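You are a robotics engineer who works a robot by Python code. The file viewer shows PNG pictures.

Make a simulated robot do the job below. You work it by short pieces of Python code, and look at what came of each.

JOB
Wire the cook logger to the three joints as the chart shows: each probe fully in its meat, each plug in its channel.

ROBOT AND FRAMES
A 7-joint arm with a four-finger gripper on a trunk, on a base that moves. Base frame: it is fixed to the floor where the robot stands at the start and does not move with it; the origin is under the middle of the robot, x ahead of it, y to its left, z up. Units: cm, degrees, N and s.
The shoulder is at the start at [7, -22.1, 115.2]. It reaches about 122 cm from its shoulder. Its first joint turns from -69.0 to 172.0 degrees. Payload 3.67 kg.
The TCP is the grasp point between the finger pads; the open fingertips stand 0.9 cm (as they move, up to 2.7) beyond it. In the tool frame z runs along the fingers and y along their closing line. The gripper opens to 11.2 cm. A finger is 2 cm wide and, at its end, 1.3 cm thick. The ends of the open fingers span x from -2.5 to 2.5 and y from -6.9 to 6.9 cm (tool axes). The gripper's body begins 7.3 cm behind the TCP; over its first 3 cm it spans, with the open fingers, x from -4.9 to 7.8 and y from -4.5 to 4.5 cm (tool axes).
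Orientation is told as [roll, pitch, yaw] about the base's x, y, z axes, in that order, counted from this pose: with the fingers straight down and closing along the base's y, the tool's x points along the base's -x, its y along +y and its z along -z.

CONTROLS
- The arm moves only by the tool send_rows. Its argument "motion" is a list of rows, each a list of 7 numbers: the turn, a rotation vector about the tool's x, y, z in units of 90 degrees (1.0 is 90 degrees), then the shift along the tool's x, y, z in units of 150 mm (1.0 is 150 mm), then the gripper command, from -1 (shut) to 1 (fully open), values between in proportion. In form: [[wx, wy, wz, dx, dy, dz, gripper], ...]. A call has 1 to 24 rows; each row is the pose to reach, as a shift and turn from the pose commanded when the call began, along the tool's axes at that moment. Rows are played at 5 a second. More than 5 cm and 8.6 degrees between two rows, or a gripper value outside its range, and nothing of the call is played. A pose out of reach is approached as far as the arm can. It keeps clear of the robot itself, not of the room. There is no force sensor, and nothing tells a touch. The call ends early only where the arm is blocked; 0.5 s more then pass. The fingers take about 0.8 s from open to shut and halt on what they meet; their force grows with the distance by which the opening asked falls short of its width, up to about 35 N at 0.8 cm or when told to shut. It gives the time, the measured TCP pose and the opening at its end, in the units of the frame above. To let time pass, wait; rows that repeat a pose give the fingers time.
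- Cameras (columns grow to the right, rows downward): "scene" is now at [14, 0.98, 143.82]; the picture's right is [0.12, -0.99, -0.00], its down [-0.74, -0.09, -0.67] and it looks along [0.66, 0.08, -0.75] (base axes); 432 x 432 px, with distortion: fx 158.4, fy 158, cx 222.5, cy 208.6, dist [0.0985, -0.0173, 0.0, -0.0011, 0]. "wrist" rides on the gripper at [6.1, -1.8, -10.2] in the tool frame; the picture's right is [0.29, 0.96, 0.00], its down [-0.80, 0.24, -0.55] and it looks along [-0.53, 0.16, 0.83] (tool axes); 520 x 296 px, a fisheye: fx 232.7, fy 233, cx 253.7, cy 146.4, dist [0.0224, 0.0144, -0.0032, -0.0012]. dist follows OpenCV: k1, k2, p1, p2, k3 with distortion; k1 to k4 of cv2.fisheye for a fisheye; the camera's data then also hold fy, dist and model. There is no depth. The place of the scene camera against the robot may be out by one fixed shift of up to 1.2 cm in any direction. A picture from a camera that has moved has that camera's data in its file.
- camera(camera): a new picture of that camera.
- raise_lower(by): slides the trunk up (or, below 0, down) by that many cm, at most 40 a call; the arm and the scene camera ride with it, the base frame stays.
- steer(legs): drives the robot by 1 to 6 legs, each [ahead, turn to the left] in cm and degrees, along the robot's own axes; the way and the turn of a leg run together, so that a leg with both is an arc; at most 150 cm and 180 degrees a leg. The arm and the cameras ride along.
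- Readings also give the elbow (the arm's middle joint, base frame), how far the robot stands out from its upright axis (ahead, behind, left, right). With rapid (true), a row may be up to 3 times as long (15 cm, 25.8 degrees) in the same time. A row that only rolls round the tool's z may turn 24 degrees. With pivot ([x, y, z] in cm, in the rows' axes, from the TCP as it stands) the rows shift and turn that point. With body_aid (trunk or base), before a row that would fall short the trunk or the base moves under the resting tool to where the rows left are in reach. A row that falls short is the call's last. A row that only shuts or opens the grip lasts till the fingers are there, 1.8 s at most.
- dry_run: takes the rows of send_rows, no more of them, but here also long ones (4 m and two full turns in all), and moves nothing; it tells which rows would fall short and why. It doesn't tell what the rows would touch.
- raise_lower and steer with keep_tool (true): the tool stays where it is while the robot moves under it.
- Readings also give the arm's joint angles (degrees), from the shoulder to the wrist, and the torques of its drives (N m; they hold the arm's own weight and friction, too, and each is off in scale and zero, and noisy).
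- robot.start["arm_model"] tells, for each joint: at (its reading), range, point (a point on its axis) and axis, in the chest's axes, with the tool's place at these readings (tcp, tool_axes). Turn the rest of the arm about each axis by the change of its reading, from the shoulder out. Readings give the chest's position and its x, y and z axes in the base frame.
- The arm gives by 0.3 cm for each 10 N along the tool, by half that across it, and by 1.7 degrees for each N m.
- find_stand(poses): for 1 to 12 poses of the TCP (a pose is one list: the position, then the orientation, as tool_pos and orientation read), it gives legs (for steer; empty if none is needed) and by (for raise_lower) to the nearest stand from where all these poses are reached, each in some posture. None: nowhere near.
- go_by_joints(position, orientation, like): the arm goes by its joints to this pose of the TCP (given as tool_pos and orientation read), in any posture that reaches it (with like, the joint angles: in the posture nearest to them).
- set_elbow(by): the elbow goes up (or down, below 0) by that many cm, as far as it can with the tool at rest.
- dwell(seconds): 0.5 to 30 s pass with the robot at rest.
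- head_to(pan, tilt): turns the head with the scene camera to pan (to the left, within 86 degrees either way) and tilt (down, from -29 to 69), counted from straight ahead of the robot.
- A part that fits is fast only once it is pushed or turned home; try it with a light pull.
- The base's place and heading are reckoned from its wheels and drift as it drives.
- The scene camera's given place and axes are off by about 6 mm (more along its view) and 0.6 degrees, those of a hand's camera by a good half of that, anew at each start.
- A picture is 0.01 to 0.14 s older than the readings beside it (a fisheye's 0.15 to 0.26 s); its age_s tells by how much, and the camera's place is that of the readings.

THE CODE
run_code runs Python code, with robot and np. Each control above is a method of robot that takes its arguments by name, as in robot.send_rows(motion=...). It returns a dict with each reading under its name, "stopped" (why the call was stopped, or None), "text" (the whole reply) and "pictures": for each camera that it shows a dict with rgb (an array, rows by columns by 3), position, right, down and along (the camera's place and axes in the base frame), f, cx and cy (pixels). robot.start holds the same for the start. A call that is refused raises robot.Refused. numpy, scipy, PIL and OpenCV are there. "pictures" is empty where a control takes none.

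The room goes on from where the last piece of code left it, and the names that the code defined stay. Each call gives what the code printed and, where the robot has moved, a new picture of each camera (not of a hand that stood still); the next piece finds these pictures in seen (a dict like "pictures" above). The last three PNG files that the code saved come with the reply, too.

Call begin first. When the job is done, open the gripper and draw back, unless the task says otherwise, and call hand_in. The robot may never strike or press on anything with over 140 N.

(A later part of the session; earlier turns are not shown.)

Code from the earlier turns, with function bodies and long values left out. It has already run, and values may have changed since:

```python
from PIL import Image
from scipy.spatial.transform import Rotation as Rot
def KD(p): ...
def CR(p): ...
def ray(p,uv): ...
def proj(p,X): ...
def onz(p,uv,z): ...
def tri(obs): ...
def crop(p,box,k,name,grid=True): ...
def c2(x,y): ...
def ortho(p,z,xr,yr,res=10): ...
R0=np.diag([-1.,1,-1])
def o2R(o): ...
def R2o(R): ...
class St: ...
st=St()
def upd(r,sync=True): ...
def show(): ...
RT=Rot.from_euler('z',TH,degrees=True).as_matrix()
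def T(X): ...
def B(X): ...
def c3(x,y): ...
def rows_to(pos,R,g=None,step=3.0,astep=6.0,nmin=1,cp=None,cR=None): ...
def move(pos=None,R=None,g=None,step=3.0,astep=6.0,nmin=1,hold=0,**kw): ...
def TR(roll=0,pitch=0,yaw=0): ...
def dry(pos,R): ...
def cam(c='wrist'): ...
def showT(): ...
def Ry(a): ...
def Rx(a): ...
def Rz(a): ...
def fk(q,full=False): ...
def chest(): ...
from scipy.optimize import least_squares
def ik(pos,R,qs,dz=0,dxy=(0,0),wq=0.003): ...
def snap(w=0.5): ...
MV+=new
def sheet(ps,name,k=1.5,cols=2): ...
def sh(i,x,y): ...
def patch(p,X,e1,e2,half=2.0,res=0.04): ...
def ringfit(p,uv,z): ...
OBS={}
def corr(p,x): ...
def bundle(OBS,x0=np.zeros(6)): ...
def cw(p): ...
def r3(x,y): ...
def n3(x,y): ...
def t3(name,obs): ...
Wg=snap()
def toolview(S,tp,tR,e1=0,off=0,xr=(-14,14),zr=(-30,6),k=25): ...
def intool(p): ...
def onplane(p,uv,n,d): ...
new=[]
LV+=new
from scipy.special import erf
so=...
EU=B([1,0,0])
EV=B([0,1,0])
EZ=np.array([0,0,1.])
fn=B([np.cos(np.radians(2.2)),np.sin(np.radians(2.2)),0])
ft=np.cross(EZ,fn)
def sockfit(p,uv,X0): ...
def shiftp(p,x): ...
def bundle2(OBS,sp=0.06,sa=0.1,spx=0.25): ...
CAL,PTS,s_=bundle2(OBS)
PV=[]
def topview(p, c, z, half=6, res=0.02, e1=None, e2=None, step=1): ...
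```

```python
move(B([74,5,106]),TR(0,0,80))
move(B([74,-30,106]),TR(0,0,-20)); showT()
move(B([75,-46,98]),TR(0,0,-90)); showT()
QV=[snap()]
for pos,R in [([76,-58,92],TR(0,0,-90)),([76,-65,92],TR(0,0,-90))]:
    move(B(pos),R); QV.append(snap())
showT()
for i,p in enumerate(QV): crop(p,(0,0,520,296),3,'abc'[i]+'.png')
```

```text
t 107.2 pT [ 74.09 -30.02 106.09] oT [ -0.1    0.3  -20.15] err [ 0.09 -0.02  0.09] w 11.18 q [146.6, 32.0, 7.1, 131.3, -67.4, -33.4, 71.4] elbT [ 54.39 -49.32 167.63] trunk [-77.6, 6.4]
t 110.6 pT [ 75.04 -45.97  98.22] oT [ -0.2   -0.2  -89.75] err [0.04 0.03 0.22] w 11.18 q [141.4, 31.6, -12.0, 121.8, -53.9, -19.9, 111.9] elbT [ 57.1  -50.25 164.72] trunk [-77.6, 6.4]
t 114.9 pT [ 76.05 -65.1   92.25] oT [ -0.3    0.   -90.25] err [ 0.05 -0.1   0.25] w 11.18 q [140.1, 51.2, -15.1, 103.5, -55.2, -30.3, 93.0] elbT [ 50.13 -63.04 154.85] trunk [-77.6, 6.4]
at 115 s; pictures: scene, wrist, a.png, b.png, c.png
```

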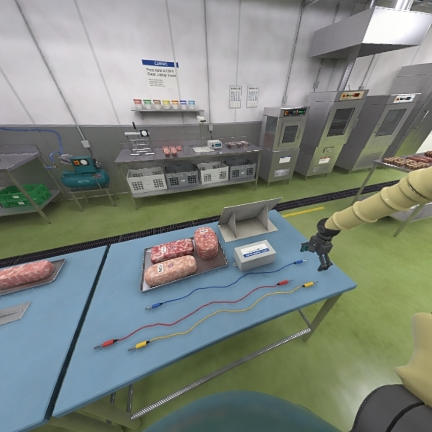

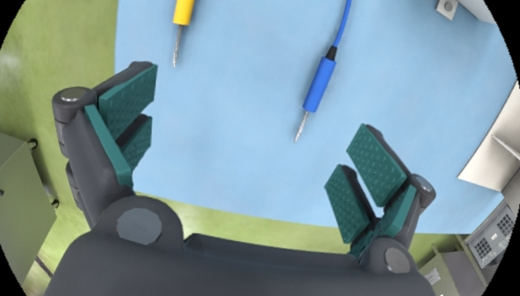

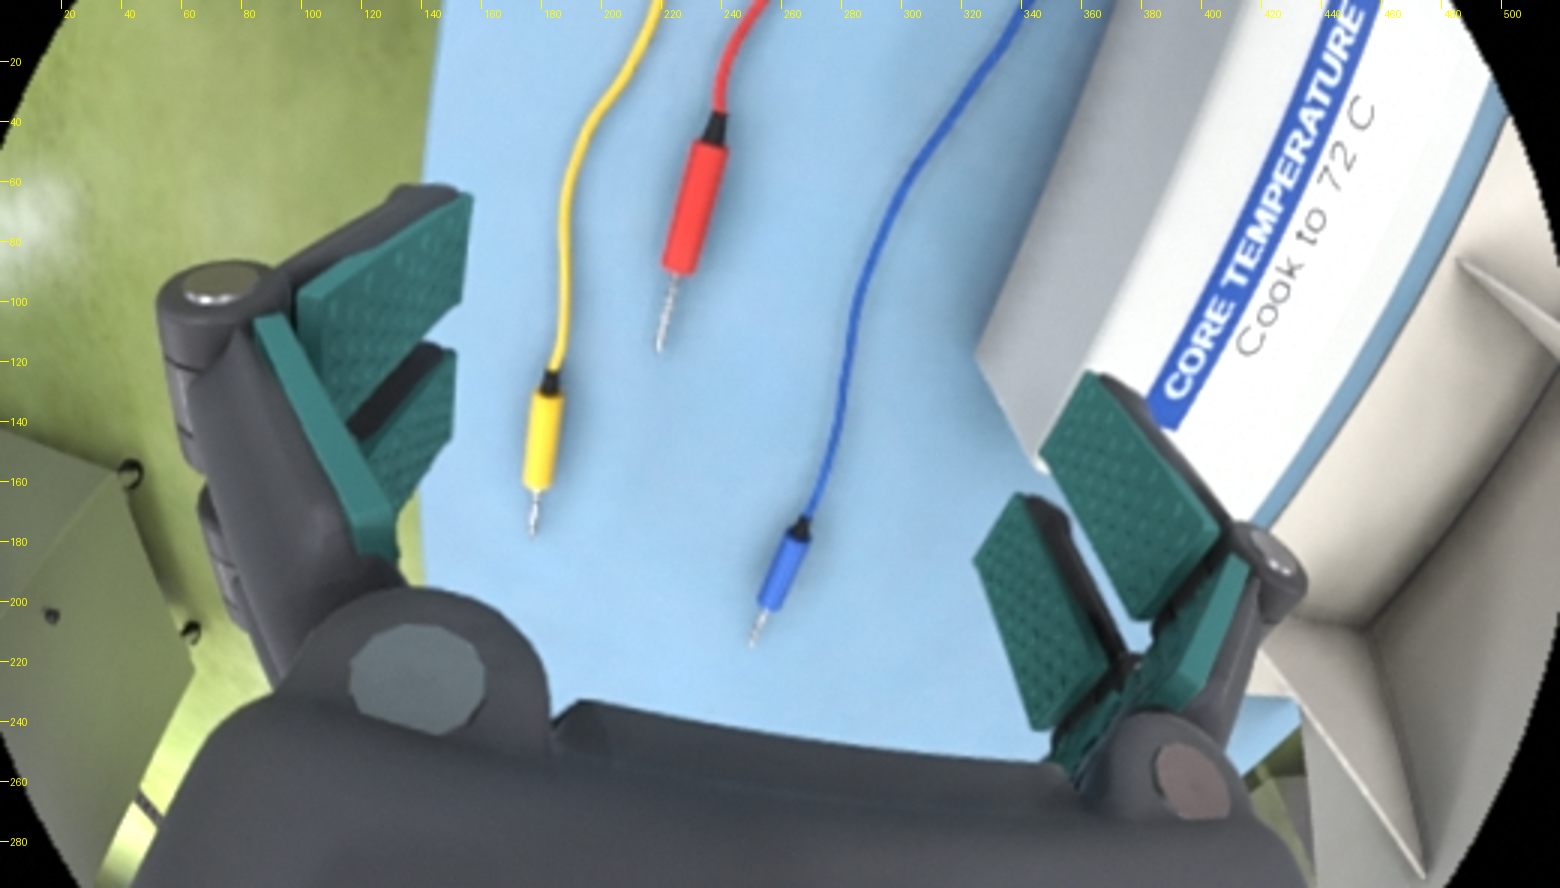

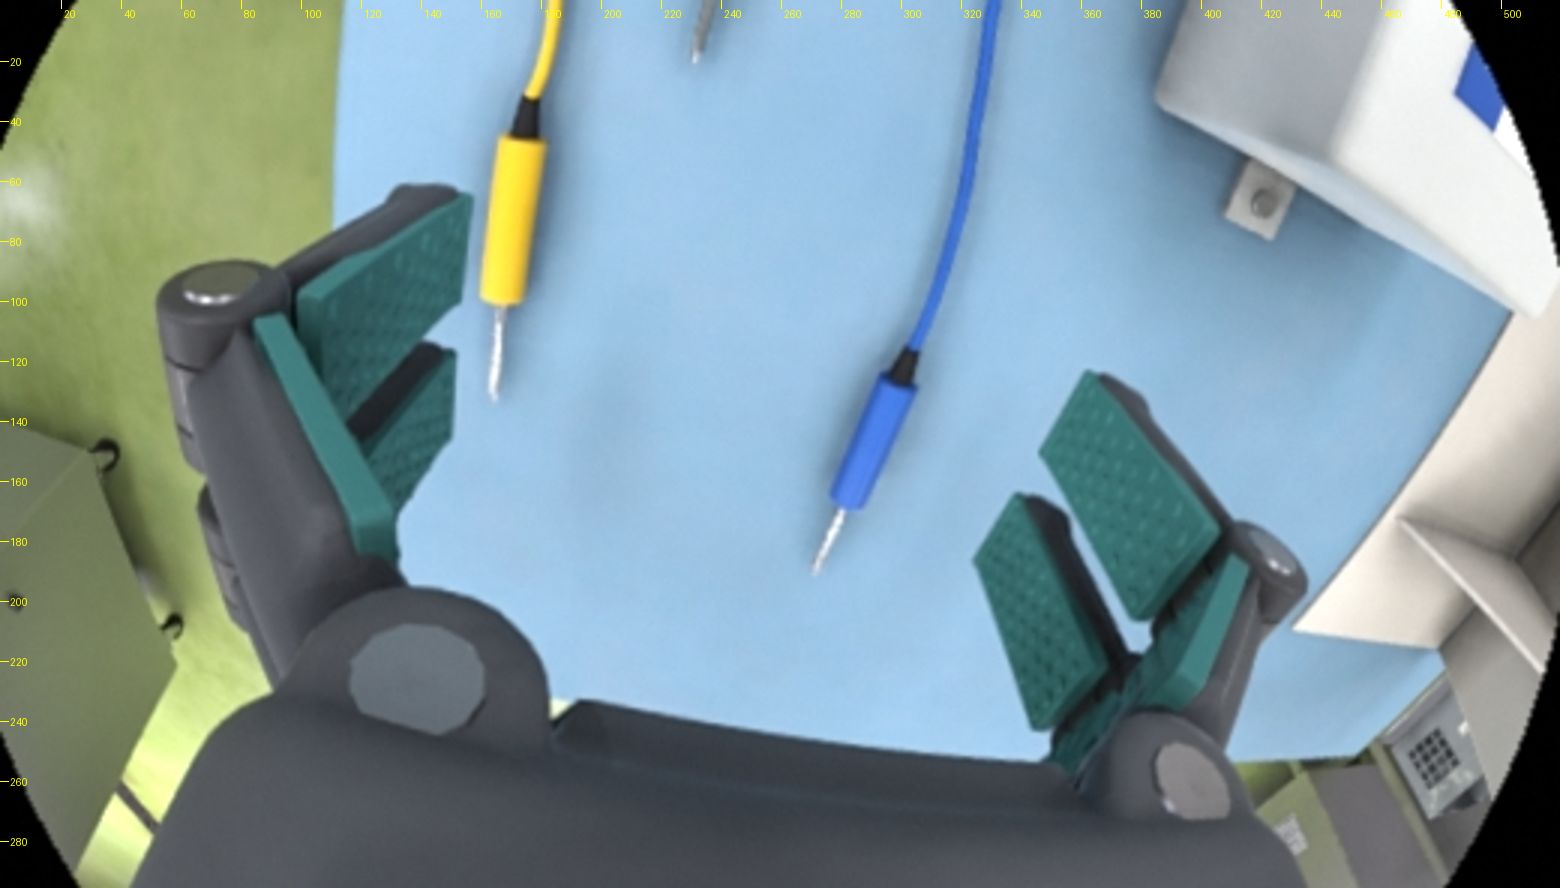

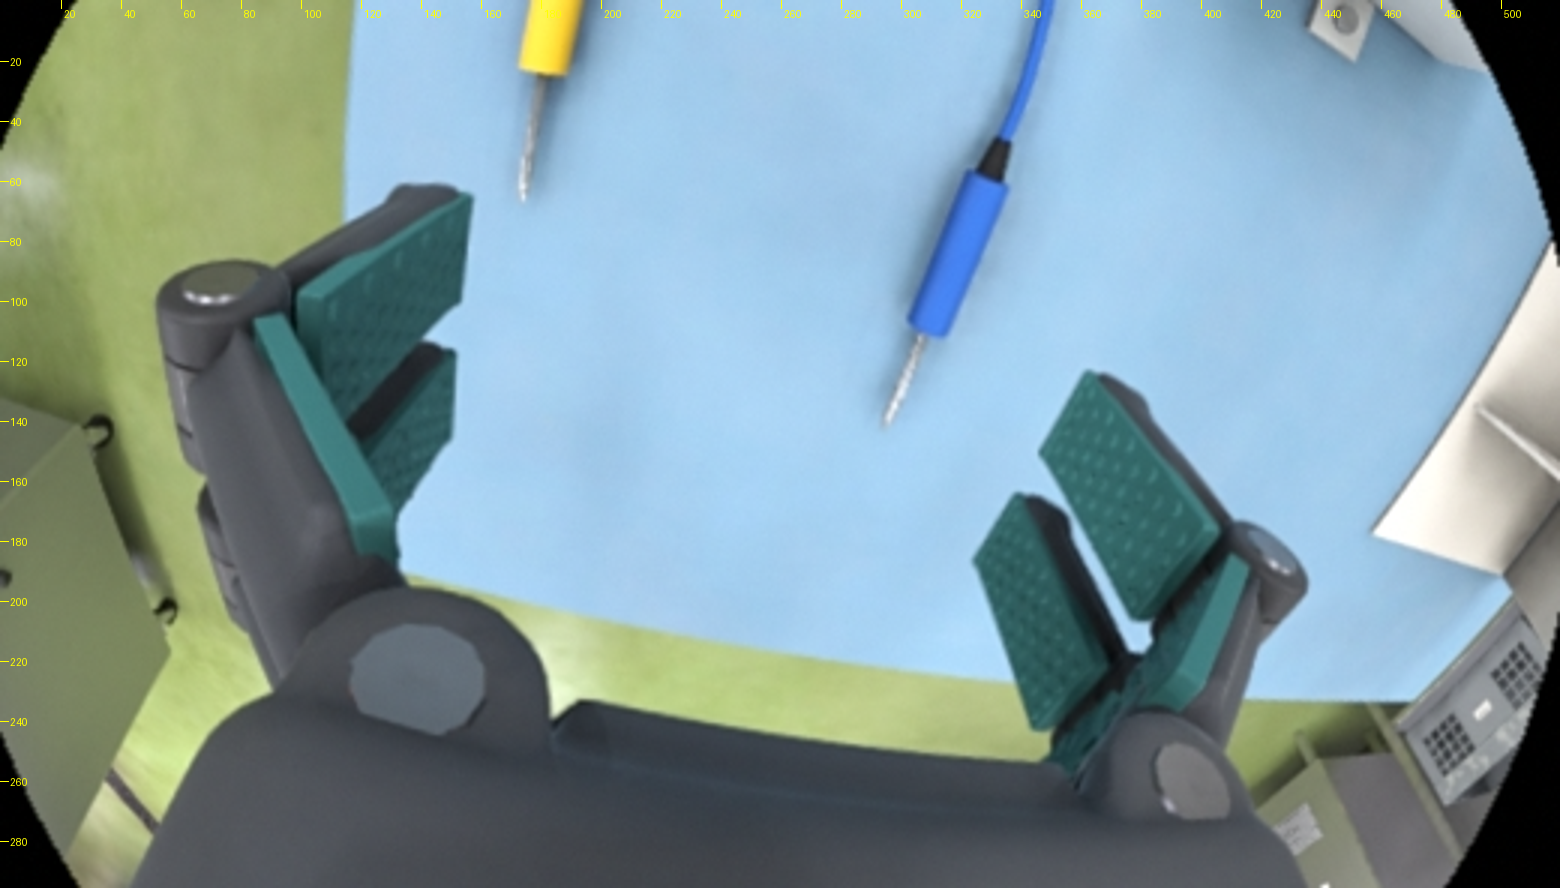

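```python
t3('blue tip',[(QV[0],n3(750,648)),(QV[1],n3(813,576)),(QV[2],n3(885,429))])
t3('blue boot end',[(QV[0],n3(805,517)),(QV[1],n3(913,350)),(QV[2],n3(1004,141))])
t3('yel tip',[(QV[0],n3(532,538)),(QV[1],n3(493,403)),(QV[2],n3(522,204))])
t3('yel boot end',[(QV[0],n3(553,370)),(QV[1],n3(532,97))])
t3('red tip',[(QV[0],n3(658,354)),(QV[1],n3(695,66))])
Image.fromarray(np.hstack([topview(QV[2],(80,-65),82.8,6,.015),topview(QV[0],(72,-47),82.8,6,.015)])).save('a.png')
def Rins(az,al): # fingers point along azimuth az, dipped by al
    return RT@Rz(az)@Ry(-(90-al))@R0
qn=np.array(st.r['joint angles'])
for k in ('ham','bacon','loin'):
    for az in (10,30,50):
        for dz in (0,-15):
            R=Rins(az,25); print(k,az,dz,*ik(PTS[k]+[0,0,5]-2*R[:,2],R,np.array([110,30,40,95,-130,-40,100.]),dz=dz))
```

```text
blue tip [ 81.59 -69.62  83.13] [ 0.9 -0.1 -0.2  1.2 -1.3 -1.2]
blue boot end [ 81.43 -59.68  82.98] [ 1.6  0.  -0.7  1.7 -1.8 -2. ]
yel tip [ 68.67 -65.69  82.48] [ 0.8 -0.4  0.1  0.7 -1.4 -0.3]
yel boot end [ 68.71 -55.06  83.44] [ 0.9 -0.1 -1.3  0.1]
red tip [ 72.78 -53.27  83.16] [ 0.7  0.1 -1.  -0.1]
ham 10 0 [  29.78   32.19  145.    107.45 -162.    -54.97   32.06] 3.594340286758842 [ 52.06 -48.06  94.93] [ 87.93 -19.49 109.59]
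ham 10 -15 [  96.29   46.9    70.67  114.43 -162.    -54.15   91.07] 0.023592107012357488 [ 65.01 -57.75 120.56] [ 86.39 -16.52 107.88]
ham 30 0 [  61.27   50.78   99.1   105.06 -162.    -28.67   58.22] 0.011481168825879712 [ 58.62 -60.14 115.96] [ 88.99 -23.67 107.86]
ham 30 -15 [ 103.2    50.45   61.64  111.07 -162.    -26.6    84.5 ] 0.0030103689464638763 [ 62.11 -60.19 124.03] [ 88.98 -23.67 107.86]
ham 50 0 [  86.14   50.02   67.02   97.28 -162.      0.8    65.4 ] 0.0030430372601000146 [ 62.87 -59.82 128.75] [ 93.86 -29.49 107.86]
ham 50 -15 [ 110.31   48.78   50.86  103.21 -155.64    1.95   73.27] 0.001448587208688325 [ 62.   -59.39 128.06] [ 93.86 -29.49 107.85]
bacon 10 0 [ 113.57  -18.98   12.42   96.95 -162.    -51.11  170.  ] 0.5971090972513475 [ 73.32  -4.49 148.9 ] [ 87.11   4.62 103.69]
bacon 10 -15 [ 107.2    16.77   52.35  104.55 -159.03  -59.52  117.11] 0.0013401292499457143 [ 76.08 -34.38 130.44] [ 87.17   4.02 103.59]
bacon 30 0 [  27.79   12.29  145.     96.93 -162.    -47.86    9.91] 0.7260007463487024 [ 53.59 -31.15  88.67] [ 90.2   -3.74 103.71]
bacon 30 -15 [  84.95   32.59   80.48  104.58 -162.    -43.17   78.58] 0.01296981652664286 [ 72.58 -47.11 112.97] [ 89.78  -3.13 103.61]
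bacon 50 0 [  73.96   33.13   79.75   92.06 -162.    -13.53   61.82] 0.004781552236965186 [ 70.61 -47.55 119.4 ] [ 94.66  -8.95 103.6 ]
bacon 50 -15 [  96.72   33.04   64.96   99.45 -162.    -13.86   80.19] 0.002141401252494109 [ 72.33 -47.72 121.38] [ 94.66  -8.95 103.6 ]
loin 10 0 [ 113.92   -9.64   26.28  114.97 -162.    -69.66  158.74] 0.013137612090719028 [ 75.   -11.84 150.29] [ 73.04   5.01 105.24]
loin 10 -15 [ 110.42   16.49   53.23  122.23 -158.11  -74.69  122.83] 0.0016218339840726463 [ 75.33 -34.09 133.24] [ 73.04   5.   105.23]
loin 30 0 [  18.05   15.95  145.    115.19 -162.    -55.47   11.31] 3.316308906517949 [ 45.56 -34.41  85.46] [ 77.71  -4.89 105.79]
loin 30 -15 [  60.03   34.29  108.33  123.11 -162.    -63.84   58.43] 0.8558765451823701 [ 66.54 -48.56  96.16] [ 76.14  -2.41 105.96]
loin 50 0 [  57.73   39.68   96.29  112.49 -162.    -30.1    49.42] 0.009604000081881644 [ 63.07 -52.54 110.34] [ 80.53  -7.97 105.24]
loin 50 -15 [  91.61   40.19   72.89  119.65 -162.    -30.19   75.44] 0.004186096495373201 [ 69.05 -53.03 117.7 ] [ 80.53  -7.97 105.24]
at 115 s; pictures: a.png
```

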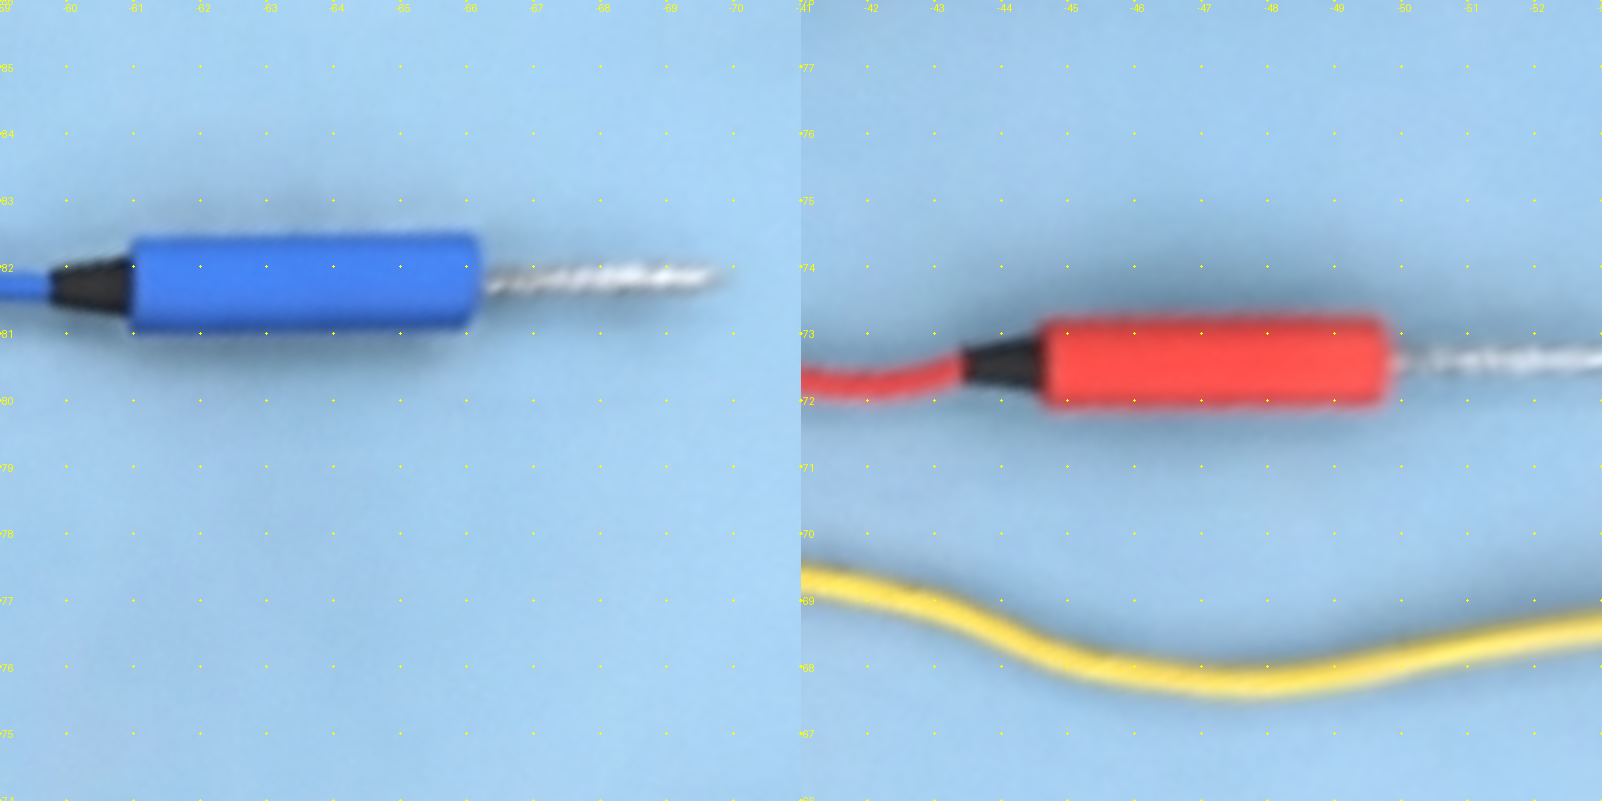

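```python
move(B([76,-60,108]),TR(0,0,-90),g=-0.75)
q=np.array(st.r['joint angles']); print(q)
qs=q.copy(); qs[4]+=180; qs[5]*=-1; qs[6]-=180
print(ik(st.p,st.R,qs))
for k in ('ham','bacon','loin'):
    for az in (10,30,50):
        for dz in (0,-15):
            R=Rins(az,25); print(k,az,dz,*ik(PTS[k]+[0,0,5]-2*R[:,2],R,np.array([120,25,35,100,40,40,-80.]),dz=dz))
r=upd(robot.go_by_joints(position=list(st.p),orientation=list(R2o(st.R)),like=list(qs))); showT()
```

```text
[159.   44.  -19.6 111.9 -49.6 -40.2  93.1]
(array([158.97,  44.07, -19.67, 111.91, 130.42,  40.26, -86.94]), np.float64(2.603771412418595e-06), array([ 43.38, -59.06, 165.52]), array([ 76.13, -60.05, 130.24]))
ham 10 0 [101.26  35.31  44.5  108.33  -0.41  52.13 -57.92] 0.0019052676282487802 [ 70.64 -49.97 138.7 ] [ 86.38 -16.53 107.85]
ham 10 -15 [115.95  37.68  44.6  114.42  14.12  48.85 -66.02] 0.001347506504099971 [ 66.61 -51.76 134.03] [ 86.38 -16.53 107.85]
ham 30 0 [ 92.56  46.41  57.25 105.   -10.71  26.97 -71.97] 0.0033040020276065294 [ 65.19 -57.56 132.41] [ 88.98 -23.67 107.85]
ham 30 -15 [110.76  47.23  51.26 111.03   8.78  24.98 -80.95] 0.001876614611451302 [ 62.84 -58.25 128.8 ] [ 88.98 -23.67 107.85]
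ham 50 0 [114.24  23.14  14.61  97.23 -75.24  38.07  10.26] 0.008738691511184012 [ 72.44 -41.59 149.23] [ 93.86 -29.49 107.85]
ham 50 -15 [ 110.05   48.98   51.15  103.14   19.67   -2.   -102.25] 0.0018116418052250927 [ 61.93 -59.37 127.96] [ 93.87 -29.49 107.84]
bacon 10 0 [ 96.62  12.19  46.19  97.18   9.85  60.18 -53.38] 0.0015454980750638804 [ 78.38 -30.41 136.09] [ 87.18   4.01 103.59]
bacon 10 -15 [109.9   14.73  48.66 104.59  21.36  58.16 -58.85] 0.0011825814742128318 [ 75.82 -32.57 132.76] [ 87.18   4.01 103.59]
bacon 30 0 [ 91.67  22.95  53.34  97.2   -6.43  39.8  -63.15] 0.0023499454059236324 [ 76.12 -39.58 131.92] [ 89.78  -3.13 103.59]
bacon 30 -15 [105.27  25.12  53.84 104.6    8.6   38.15 -70.  ] 0.0015717644641360202 [ 74.25 -41.4  128.33] [ 89.78  -3.13 103.59]
bacon 50 0 [ 80.23  31.81  70.6   92.04  -2.49  12.61 -91.75] 0.0036239584555388697 [ 72.19 -46.49 123.68] [ 94.66  -8.95 103.59]
bacon 50 -15 [ 98.88  32.22  61.85  99.44  10.54  13.22 -90.42] 0.002164795793789455 [ 72.48 -47.01 123.03] [ 94.66  -8.95 103.59]
loin 10 0 [ 98.63  11.72  45.68 115.    10.13  76.62 -49.66] 0.00170903115074279 [ 78.3  -30.01 137.87] [ 73.05   4.99 105.23]
loin 10 -15 [113.5   14.24  49.9  122.28  22.6   73.1  -53.17] 0.0014983437820809593 [ 74.84 -32.08 135.89] [ 73.05   4.99 105.23]
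loin 30 0 [ 95.6   23.17  48.51 116.06  -6.63  56.54 -60.43] 0.0019340802015572988 [ 75.94 -39.95 135.04] [ 75.65  -2.15 105.23]
loin 30 -15 [109.8   25.98  51.99 123.4    7.97  53.49 -65.46] 0.0014941505758814134 [ 72.99 -42.2  131.82] [ 75.65  -2.15 105.23]
loin 50 0 [ 87.41  34.62  59.61 112.48 -14.36  29.07 -76.33] 0.0030335311963351564 [ 71.51 -48.96 128.82] [ 80.53  -7.97 105.23]
loin 50 -15 [103.87  35.9   58.14 119.66   3.24  27.94 -81.26] 0.0019291981762685566 [ 70.18 -49.98 126.34] [ 80.53  -7.97 105.23]
t 122.4 pT [ 76.07 -60.1  108.08] oT [  0.     0.2  -90.15] err [0. 0. 0.] w 1.4 q [159.4, 45.2, -19.2, 112.0, 128.6, 40.8, -85.5] elbT [ 42.79 -59.7  165.29] trunk [-77.6, 6.4]
at 122 s; pictures: scene, wrist
```

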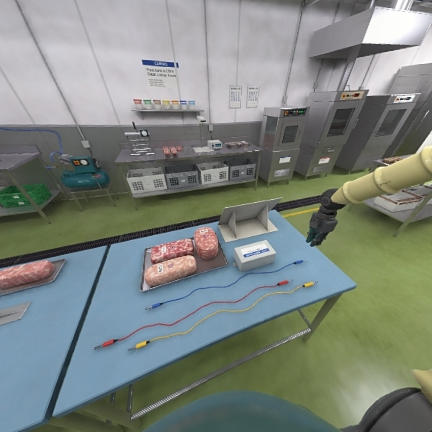

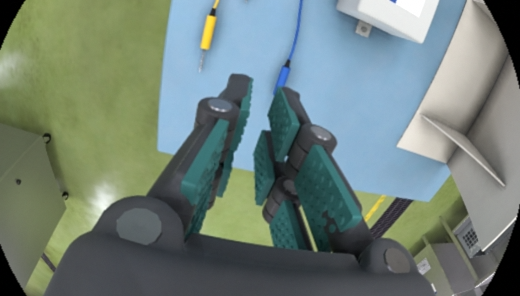

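```python
AL=25
def Rpick(az,al): return RT@Rz(az)@Ry(-al)@R0
move(B([75.5,-66,92]),Rpick(-90,AL)); move(B([75.5,-66,86.2]),step=1.5); showT()
for z in np.arange(85.8,84.5,-0.15):
    move(B([75.5,-66,z]),hold=1)
    print(round(z,2),T(st.p),round(st.p[2]-z,2),R2o(RT.T@st.R),st.r['joint torques'])
    if st.p[2]-z>0.42: break
move(B([75.5,-66,87]))
```

```text
t 125.3 pT [ 75.47 -65.96  86.28] oT [ -0.5  -25.2  -89.85] err [-0.03  0.04  0.08] w 1.4 q [110.1, 8.0, -35.0, 107.6, 114.4, -6.6, -42.5] elbT [ 76.34 -31.28 147.34] trunk [-77.6, 6.4]
85.8 [ 75.28 -66.03  85.85] 0.05 [ -0.5  -25.2  -89.75] [62.51, -7.32, -8.67, 0.34, 0.41, 0.6, 0.04]
85.65 [ 75.49 -65.93  85.67] 0.02 [ -0.4  -25.2  -89.75] [61.98, -6.89, -8.16, -0.28, 0.27, 0.61, 0.02]
85.5 [ 75.47 -66.01  85.49] -0.01 [ -0.4  -25.2  -89.75] [61.34, -7.46, -8.85, 0.16, 0.42, 0.4, 0.04]
85.35 [ 75.45 -65.95  85.47] 0.12 [ -0.4  -25.2  -89.85] [59.8, -6.2, -7.71, -0.05, 0.28, 0.28, 0.06]
85.2 [ 75.44 -65.96  85.46] 0.26 [ -0.4  -25.   -89.85] [57.7, -6.54, -7.61, 0.04, 0.37, 0.16, 0.04]
85.05 [ 75.27 -65.89  85.44] 0.39 [ -0.3  -25.   -89.85] [53.05, -4.7, -5.36, 3.29, -0.12, 0.13, 0.01]
84.9 [ 75.28 -65.9   85.44] 0.54 [ -0.3  -25.   -89.85] [53.85, -5.23, -4.96, 1.44, 0.05, -0.43, -0.02]
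at 130 s; pictures: scene, wrist
```

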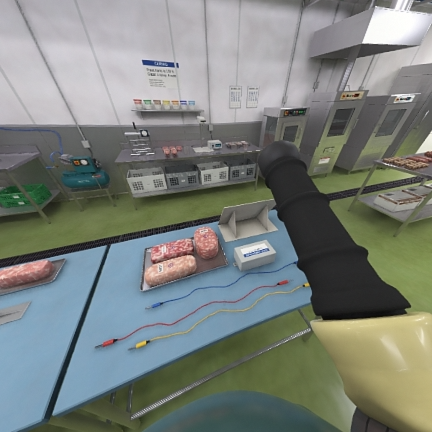

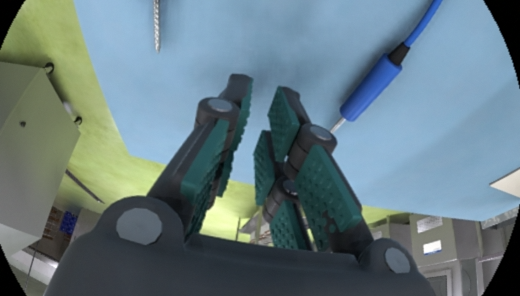

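```python
from PIL import ImageDraw
def G(w): return w/11.2*2-1
PROBE=dict(pin=3.6,rp=0.18,h=5.0,rh=0.68,boot=1.2); PLUG=dict(pin=3.0,rp=0.315,h=3.4,rh=0.69,boot=1.2)
def overlay(p,F,n,M,box=None,k=6,extra=(),name=None):
    # F: centre of the handle's front face, n: direction of the pin
    F=np.array(F,float); n=np.array(n,float)/np.linalg.norm(n)
    v=F-p['position']; s=np.cross(n,v); s/=np.linalg.norm(s); t=np.cross(s,n)
    tip=F+n*M['pin']; rear=F-n*M['h']; be=rear-n*M['boot']
    if box is None:
        uv=proj(p,np.array([tip,be])); c=uv.mean(0); h=max(45,np.abs(uv[0]-uv[1]).max()/2+15); box=(c[0]-h,c[1]-h,c[0]+h,c[1]+h)
    box=[int(b) for b in box]; im=crop(p,box,k,None); d=ImageDraw.Draw(im)
    def P(X): uv=proj(p,np.array(X)); return [((a-box[0]+.5)*k,(b-box[1]+.5)*k) for a,b in uv]
    def dots(X,c):
        for a,b in P(X): d.ellipse([a-1,b-1,a+1,b+1],fill=c)
    a=np.linspace(0,1,12)[:,None]; th=np.linspace(0,2*np.pi,25)[:,None]
    for sg in (1,-1):
        dots(F+sg*s*M['rh']-n*M['h']*a,(255,0,255)); dots(F+sg*s*M['rp']+n*(M['pin']-.3)*a,(255,0,255))
    for c0 in (F,rear): dots(c0+M['rh']*(np.cos(th)*s+np.sin(th)*t),(0,255,0))
    dots([tip,be],(255,0,0))
    for X in extra: dots(np.array(X).reshape(-1,3),(0,255,255))
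    if name: im.save(name)
    return im
def hcat(ims,name):
    H=max(i.height for i in ims); W=sum(i.width for i in ims); o=Image.new('RGB',(W,H)); x=0
    for i in ims: o.paste(i,(x,0)); x+=i.width
    o.save(name)
Q3=snap()
ZT=2.4
def pickpose(F,az,al,M,back,z):
    # +x fingertip corner lies 'back' cm behind the handle's front
    n=B([np.cos(np.radians(az)),np.sin(np.radians(az)),0]); R=Rpick(az,al)
    P=F-n*back-R@np.array([2.5,0,ZT]); P[2]=z; return P,R
azb=-88.7; Fb=B([81.75,-66.0,82.9])
P,R=pickpose(Fb,azb,AL,PROBE,4.95,89); print(T(P))
move(st.cp+[0,0,2.5]); move(P,R,g=G(3.2)); Q4=snap(); showT()
def nz(az): return B([np.cos(np.radians(az)),np.sin(np.radians(az)),0])
hcat([overlay(cw(p),Fb,nz(azb),PROBE,k=4) for p in (QV[2],Q3,Q4)],'a.png')
```

```text
[ 81.67 -62.3   89.  ]
t 132.3 pT [ 81.55 -62.24  88.93] oT [ -0.7  -25.3  -88.35] err [-0.12  0.06 -0.07] w 3.18 q [118.1, 14.3, -23.9, 104.7, 110.5, 9.2, -45.6] elbT [ 72.44 -36.51 153.26] trunk [-77.6, 6.4]
at 132 s; pictures: scene, wrist, a.png
```

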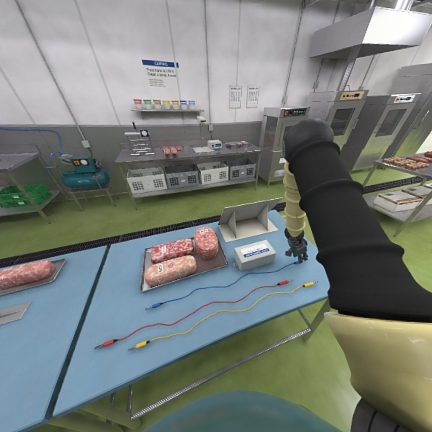

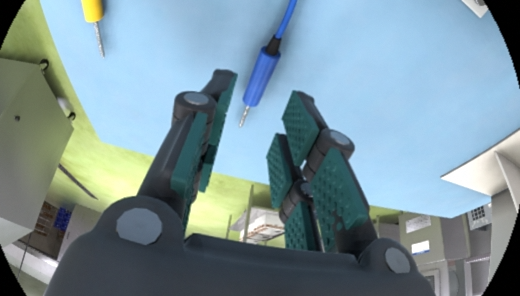

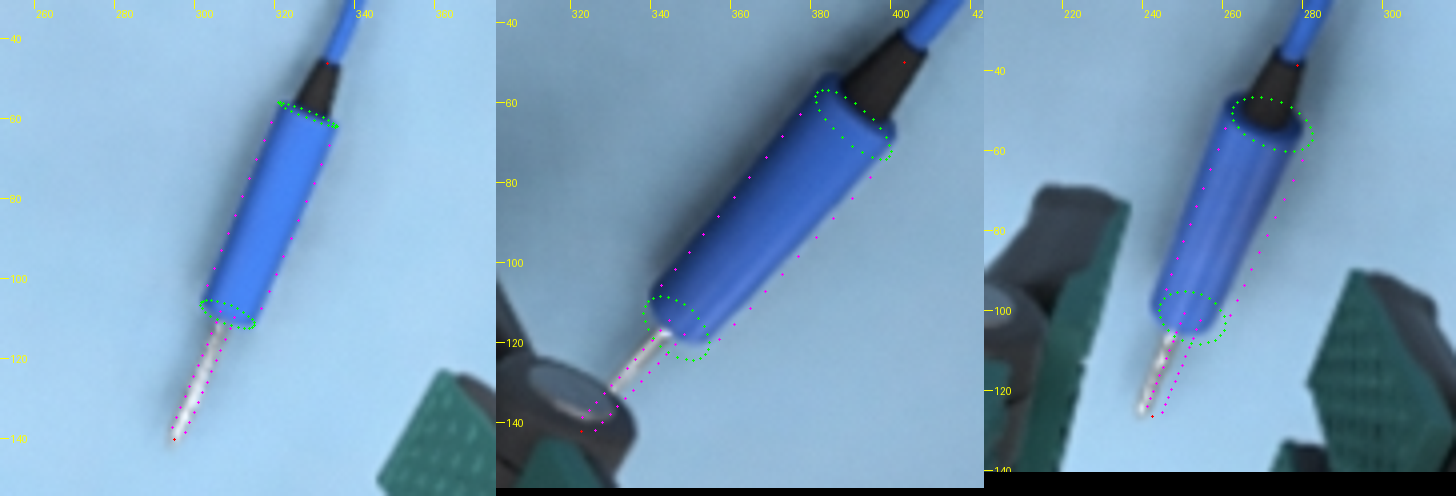

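```python
Fb=B([81.6,-65.9,82.8]); P,R=pickpose(Fb,azb,AL,PROBE,4.85,85.75)
move(P+[0,0,1.2],R,g=G(2.8),step=1.5); move(P,R,step=0.6,hold=1); showT()
Q5=snap()
move(P-[0,0,0.15],g=G(1.9),hold=1); showT()
move(P-[0,0,0.3],g=-1,hold=3); showT()
Q6=snap()
move(P+[0,0,1.5],step=0.7); Q7=snap(); showT()
hcat([crop(p,(190,30,340,190),4,None) for p in (Q5,Q6,Q7)],'a.png')
```

```text
t 134.1 pT [ 81.36 -62.33  85.58] oT [ -0.7  -25.3  -88.25] err [-0.16 -0.02 -0.17] w 2.81 q [113.5, 12.4, -25.0, 103.1, 109.8, 5.8, -41.7] elbT [ 74.68 -34.86 149.71] trunk [-77.6, 6.4]
t 135.2 pT [ 81.38 -62.38  85.53] oT [ -0.7  -25.2  -88.25] err [-0.14 -0.08 -0.07] w 1.91 q [113.5, 12.5, -25.0, 103.0, 109.7, 5.9, -41.8] elbT [ 74.69 -34.71 150.01] trunk [-77.6, 6.4]
t 136.0 pT [ 81.31 -62.32  85.58] oT [ -0.7  -25.3  -88.25] err [-0.21 -0.02  0.13] w 1.42 q [113.4, 12.6, -24.8, 102.9, 109.7, 6.1, -41.9] elbT [ 74.66 -35.01 149.64] trunk [-77.6, 6.4]
t 138.1 pT [ 81.33 -62.29  87.23] oT [ -0.7  -25.2  -88.25] err [-0.19  0.02 -0.02] w 1.42 q [115.4, 12.9, -24.9, 103.9, 112.2, 6.7, -45.3] elbT [ 73.96 -35.42 151.52] trunk [-77.6, 6.4]
at 138 s; pictures: scene, wrist, a.png
```

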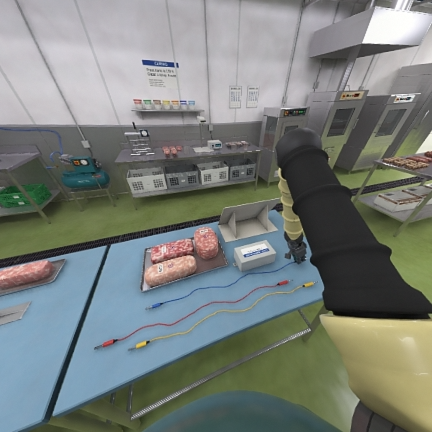

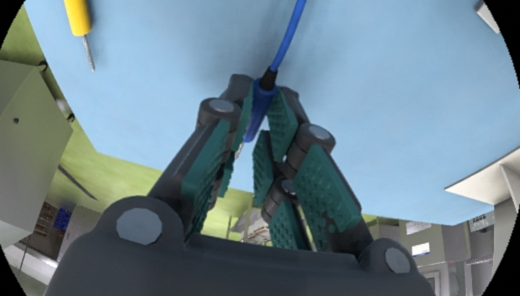

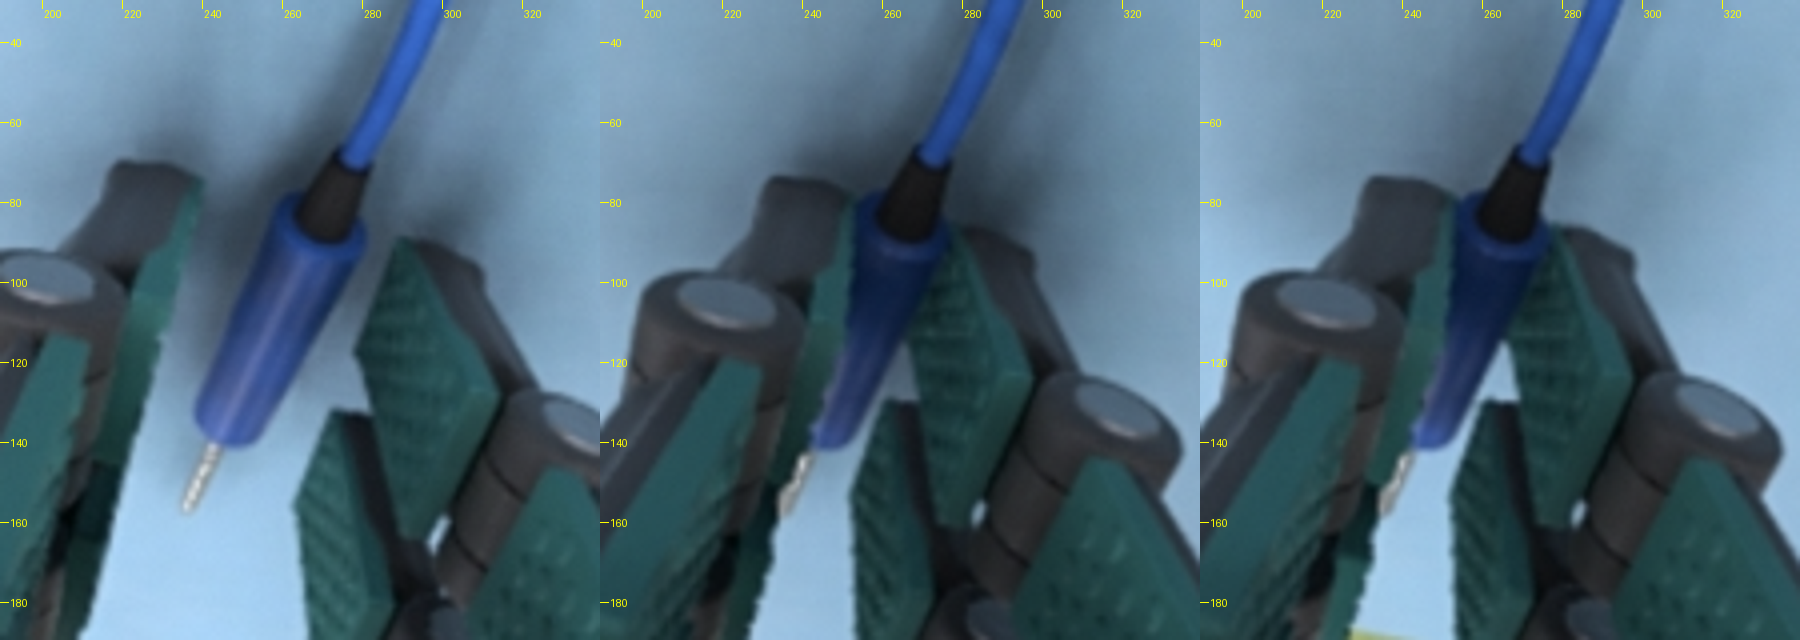

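```python
def nt(al,yw=0): return np.array([-np.cos(np.radians(al)),np.sin(np.radians(yw)),np.sin(np.radians(al))])
W5=intool(Q5); W6=intool(Q6); W7=intool(Q7)
print('cam',W7['position'])
for za in (82.6,82.8,83.0,83.2):
    tip=onz(cw(Q5),(236,157.7),za); be=onz(cw(Q5),(278.3,68.5),za)
    print(za,T(tip),T(be),np.linalg.norm(tip-be),(tip-Q5['tp'])@Q5['tR'],(be-Q5['tp'])@Q5['tR'])
    tip=onz(cw(Q6),(235,158.3),za); be=onz(cw(Q6),(272.7,67.7),za)
    print('   ',T(tip),T(be),np.linalg.norm(tip-be),(tip-Q6['tp'])@Q6['tR'],(be-Q6['tp'])@Q6['tR'])
t3('blue tip',[(QV[1],n3(813,576)),(QV[2],n3(885,429)),(Q4,(239.3,126)),(Q5,(236,157.7))])
t3('blue be',[(QV[1],n3(913,350)),(QV[2],n3(1004,141)),(Q3,(406,44.5)),(Q4,(277,36)),(Q5,(278.3,68.5))])
t3('blue be',[(Q3,(406,44.5)),(Q4,(277,36)),(Q5,(278.3,68.5))])
hcat([crop(Q5,(225,55,295,170),8,None),crop(Q7,(225,55,295,170),8,None)],'a.png')
```

```text
cam [  6.23  -1.61 -10.19]
82.6 [ 81.8  -70.29  82.6 ] [ 81.64 -59.84  82.6 ] 10.45044219117241 [-5.93  0.28  6.11] [3.51 0.38 1.64]
    [ 81.61 -69.96  82.6 ] [ 81.22 -59.7   82.6 ] 10.26584116927411 [-5.66  0.14  5.95] [3.63 0.01 1.58]
82.8 [ 81.75 -69.92  82.8 ] [ 81.59 -59.69  82.8 ] 10.232958010247785 [-5.68  0.24  5.77] [3.57 0.34 1.39]
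    [ 81.56 -69.59  82.8 ] [ 81.18 -59.55  82.8 ] 10.04719281015311 [-5.4   0.1   5.61] [ 3.69 -0.03  1.34]
83.0 [ 81.7  -69.55  83.  ] [ 81.55 -59.53  83.  ] 10.015473829323165 [-5.43  0.2   5.43] [3.62 0.29 1.15]
    [ 81.52 -69.22  83.  ] [ 81.14 -59.4   83.  ] 9.828544451032108 [-5.15  0.06  5.28] [ 3.74 -0.07  1.09]
83.2 [ 81.65 -69.18  83.2 ] [ 81.5  -59.38  83.2 ] 9.79798964839854 [-5.18  0.15  5.09] [3.68 0.25 0.9 ]
    [ 81.47 -68.84  83.2 ] [ 81.1  -59.24  83.2 ] 9.609896091911107 [-4.9   0.02  4.94] [ 3.8  -0.11  0.85]
blue tip [ 81.69 -69.76  82.87] [ 0.2  0.6 -1.2 -1.3  1.4  0.9 -0.4 -0.2]
blue be [ 81.56 -59.64  82.83] [ 0.3  1.  -0.9 -2.2 -1.7  2.4  2.2 -0.2 -0.4 -0.6]
blue be [ 81.44 -59.48  83.06] [ 0.   1.8  1.2 -1.  -1.6 -0.7]
at 138 s; pictures: a.png
```

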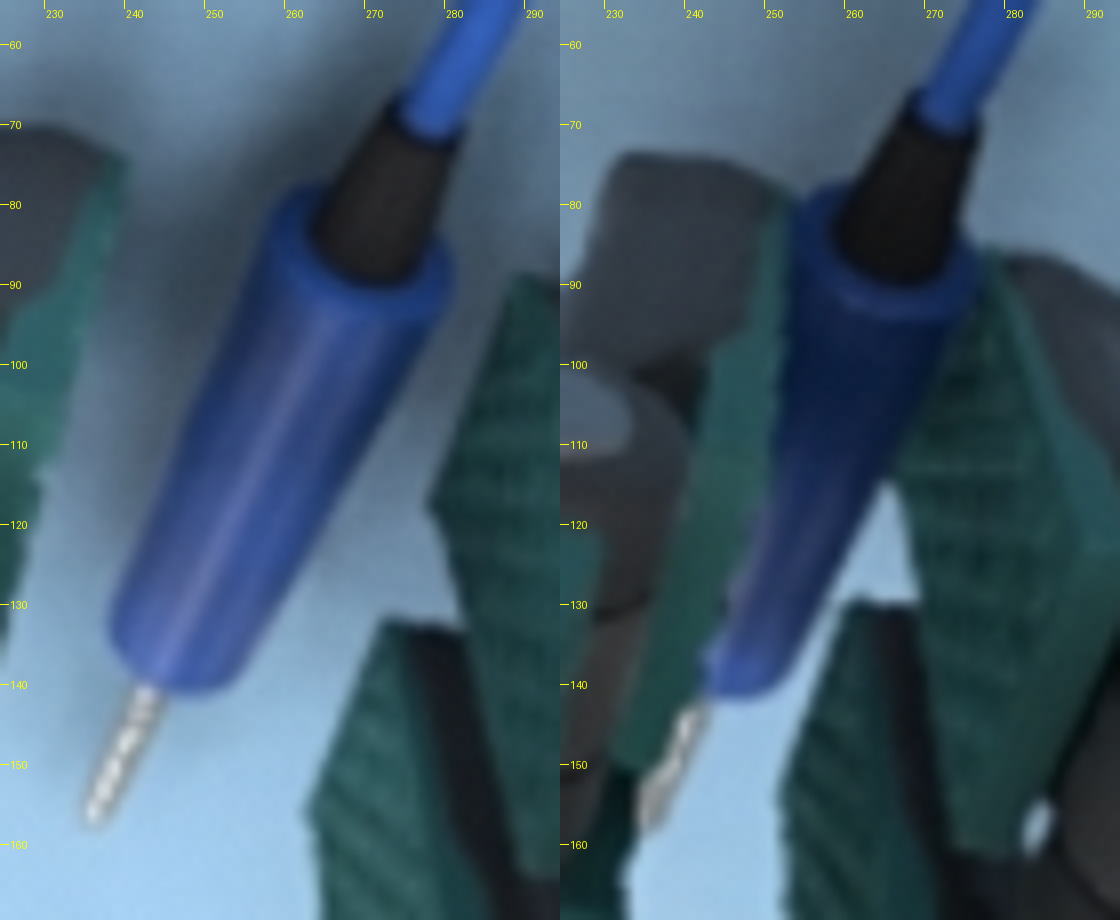

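```python
allv=MV[3:]+LV+PV+QV+[Q3,Q4,Q5,Q6,Q7]
rel=[]
for p in allv:
    pos=p['tR'].T@(p['position']-p['tp']); C=p['tR'].T@CR(p); rel.append((pos,C))
Cm=Rot.from_matrix([c for _,c in rel]).mean(); pm=np.mean([a for a,_ in rel],0); print(pm,Cm.as_matrix())
for p,(a,c) in zip(allv,rel): print(a-pm,(Rot.from_matrix(c)*Cm.inv()).as_rotvec(degrees=True),T(p['tp']),p['age_s'])
for i in range(3):
    p=snap(); print(p['position'],p['tp'],R2o(p['tR']),p['along'])
```

```text
[  6.15  -1.85 -10.23] [[ 0.29 -0.8  -0.53]
 [ 0.96  0.24  0.16]
 [-0.   -0.55  0.83]]
[-0.05 -0.06 -0.04] [-0.08  0.05 -0.06] [100.03 -21.85 113.97] 0.202
[ 0.07  0.03 -0.1 ] [ 0.02  0.04 -0.13] [100.01  -0.04 108.06] 0.19
[-0.06 -0.07 -0.09] [-0.05  0.05  0.03] [ 98.26   6.1  104.03] 0.184
[-0.14  0.12  0.05] [-0.02 -0.16  0.17] [ 97.96   6.09 104.18] 0.176
[-0.05 -0.07 -0.18] [ 0.    0.06 -0.08] [100.02   1.97 104.01] 0.194
[-0.12  0.01  0.07] [-0.05 -0.15  0.  ] [ 98.94   2.95 104.08] 0.201
[ 0.03 -0.06  0.13] [ 0.02 -0.02 -0.04] [100.    -0.   104.17] 0.172
[-0.07 -0.05 -0.06] [0.1  0.14 0.05] [ 97.19 -38.13 104.1 ] 0.173
[0.07 0.03 0.14] [ 0.05 -0.09  0.11] [ 99.94 -38.61 102.23] 0.194
[ 0.02 -0.06 -0.  ] [ 0.13  0.08 -0.04] [100.49 -38.57  93.14] 0.202
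[-0.13  0.05 -0.08] [-0.03 -0.06  0.14] [101.07 -38.47  88.16] 0.177
[ 0.08 -0.08 -0.02] [ 0.04 -0.05  0.1 ] [101.01 -34.02  87.06] 0.186
[-0.01  0.24  0.05] [ 0.02 -0.09  0.13] [100.99 -42.91  87.04] 0.176
[ 0.01 -0.02 -0.  ] [ 0.1  -0.   -0.13] [101.03 -43.06  94.1 ] 0.199
[0.13 0.01 0.05] [-0.09  0.09  0.  ] [101.02 -35.04  94.14] 0.19
[-0.05 -0.13  0.04] [ 0.05 -0.02 -0.18] [100.58 -38.7   86.09] 0.196
[-0.03 -0.02 -0.03] [-0.01 -0.09  0.04] [75.12 14.03 97.15] 0.202
[0.07 0.01 0.08] [-0.04 -0.04  0.08] [72.15 22.17 93.25] 0.193
[ 0.05 -0.01  0.02] [ 0.02  0.09 -0.03] [77.16 12.15 91.13] 0.201
[-0.01 -0.19  0.12] [ 0.03  0.03 -0.06] [ 75.11 -46.09  98.26] 0.173
[ 0.17 -0.02  0.05] [-0.06 -0.07 -0.13] [ 76.05 -58.06  92.15] 0.196
[-0.04  0.1  -0.09] [ 0.06  0.05 -0.09] [ 76.05 -65.1   92.25] 0.172
[ 0.14  0.09 -0.05] [ 0.06 -0.06 -0.05] [ 75.33 -65.96  87.01] 0.198
[-0.06 -0.08 -0.05] [-0.14  0.11  0.01] [ 81.55 -62.24  88.93] 0.189
[-0.08  0.05 -0.07] [-0.08  0.05  0.04] [ 81.35 -62.32  85.59] 0.194
[0.03 0.   0.13] [-0.09  0.02 -0.03] [ 81.31 -62.31  85.58] 0.185
[ 0.03  0.18 -0.06] [0.01 0.04 0.14] [ 81.33 -62.29  87.23] 0.194
[ 89.93 -31.18  93.93] [ 94.16 -40.34  87.23] [ -0.7 -25.2 -74. ] [ 0.37 -0.76 -0.53]
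[ 89.92 -31.18  93.92] [ 94.15 -40.34  87.23] [ -0.7 -25.2 -74. ] [ 0.37 -0.76 -0.53]
[ 89.92 -31.18  93.93] [ 94.15 -40.34  87.23] [ -0.7 -25.2 -74. ] [ 0.37 -0.76 -0.53]
at 140 s; pictures: scene, wrist
```

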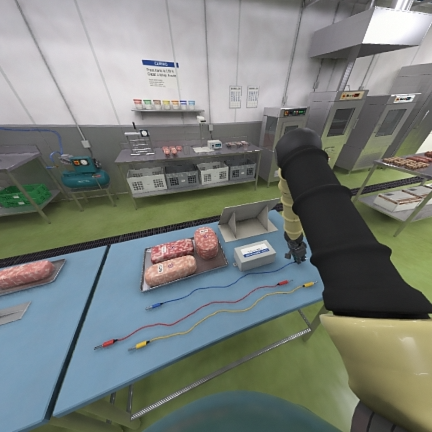

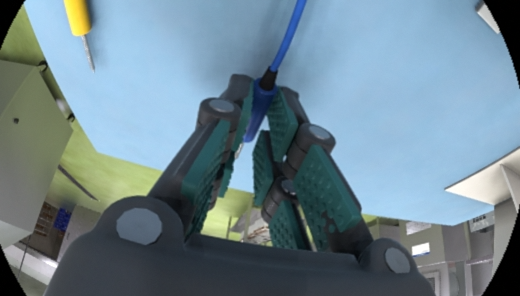

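```python
CM=Cm.as_matrix(); PM=pm.copy()
def fixp(p):
    if p.get('tp') is None: return p
    p['position']=p['tp']+p['tR']@PM; C=p['tR']@CM; p['right'],p['down'],p['along']=C.T; return p
def snap(w=0.5):
    if w: upd(robot.dwell(seconds=w),sync=False)
    p=dict(robot.camera(camera='wrist')['pictures']['wrist']); p['tp']=st.p.copy(); p['tR']=st.R.copy(); p['cp']=st.cp.copy(); p['w']=st.r['grip_width']
    return fixp(p)
for p in allv: fixp(p)
OB2={k:[(p,uv) for p,uv in o if any(p is v for v in allv)] for k,o in OBS.items()}
OB2['btip']=[(QV[0],n3(750,648)),(QV[1],n3(813,576)),(QV[2],n3(885,429)),(Q4,(239.3,126)),(Q5,(236,157.7))]
OB2['bbe']=[(QV[0],n3(805,517)),(QV[1],n3(913,350)),(QV[2],n3(1004,141)),(Q3,(406,44.5)),(Q4,(277,36)),(Q5,(278.3,68.5))]
OB2['ytip']=[(PV[0],n3(850,496)),(PV[1],n3(867,376)),(PV[2],n3(895,639))]
OB2['ybe']=[(PV[0],n3(913,354)),(PV[1],n3(949,162)),(PV[2],n3(975,502))]
CAL,PTS,s_=bundle2(OB2,sp=0.03,sa=0.06,spx=0.3)
W7=intool(Q7); print(W7['position'])
for za in (82.8,83.0):
    for p,a,b in [(Q5,(236,157.7),(278.3,68.5)),(Q6,(235,158.3),(272.7,67.7))]:
        tip=onz(cw(p),a,za); be=onz(cw(p),b,za)
        print(za,T(tip),T(be),np.linalg.norm(tip-be),(tip-p['tp'])@p['tR'],(be-p['tp'])@p['tR'])
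```

```text
cal [ 0.01 -0.1   0.34  0.04  0.06 -0.03] sd [0.06 0.08 0.06 0.1  0.11 0.09] chi2 113.14603483093869 dof 58
ham [107.91 -12.69  92.39] [0.05 0.04 0.09]
bacon [108.74   7.83  88.07] [0.05 0.04 0.12]
loin [94.6   8.8  89.81] [0.03 0.03 0.12]
ch1 [ 96.34 -44.35  85.92] [0.07 0.08 0.11]
ch2 [ 96.07 -38.4   85.86] [0.06 0.04 0.09]
ch3 [ 95.88 -32.43  85.92] [0.12 0.05 0.16]
btip [ 81.63 -69.81  82.66] [0.05 0.07 0.08]
bbe [ 81.49 -59.81  82.62] [0.04 0.04 0.08]
ytip [67.29 25.68 82.46] [0.09 0.09 0.16]
ybe [67.54 18.07 82.64] [0.07 0.05 0.13]
[ 6.05 -1.81 -9.89]
82.8 [ 81.61 -69.49  82.8 ] [ 81.45 -59.63  82.8 ] 9.859199424128246 [-5.29  0.11  5.59] [3.62 0.2  1.37]
82.8 [ 81.51 -69.58  82.8 ] [ 81.15 -59.68  82.8 ] 9.90635914259152 [-5.39  0.05  5.61] [ 3.57 -0.07  1.39]
83.0 [ 81.56 -69.12  83.  ] [ 81.41 -59.48  83.  ] 9.644098781642603 [-5.04  0.07  5.25] [3.68 0.16 1.13]
83.0 [ 81.47 -69.21  83.  ] [ 81.11 -59.52  83.  ] 9.690392716290804 [-5.14  0.01  5.27] [ 3.63 -0.11  1.15]
at 140 s; pictures: none, as the robot has not moved
```

```python
ZT=2.65; TAB=82.0
tipT=np.array([-5.55,0.06,5.82]); AL_=25.2
move(B([80,-58,100]),step=2); 
Ri=Rins(50,AL_); print(T(Ri@nt(AL_)))
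print(dry(B([78,-35,114]),Ri))
move(B([78,-35,114]),Ri,step=2,astep=5); showT()
upd(robot.head_to(pan=-12,tilt=48),sync=False)
W=snap(); S=cam('scene'); crop(S,(90,110,370,310),5,'a.png'); crop(W,(190,30,340,190),5,'b.png')
```

```text
[0.5  0.59 0.64]
every row is in reach
t 149.0 pT [ 78.04 -34.87 113.86] oT [ -0.1  -64.5   50.15] err [ 0.04  0.13 -0.14] w 1.42 q [125.8, -4.2, -45.0, 130.9, 102.2, -99.7, -166.5] elbT [ 70.84 -20.89 161.36] trunk [-77.6, 6.4]
at 151 s; pictures: scene, wrist, a.png, b.png
```

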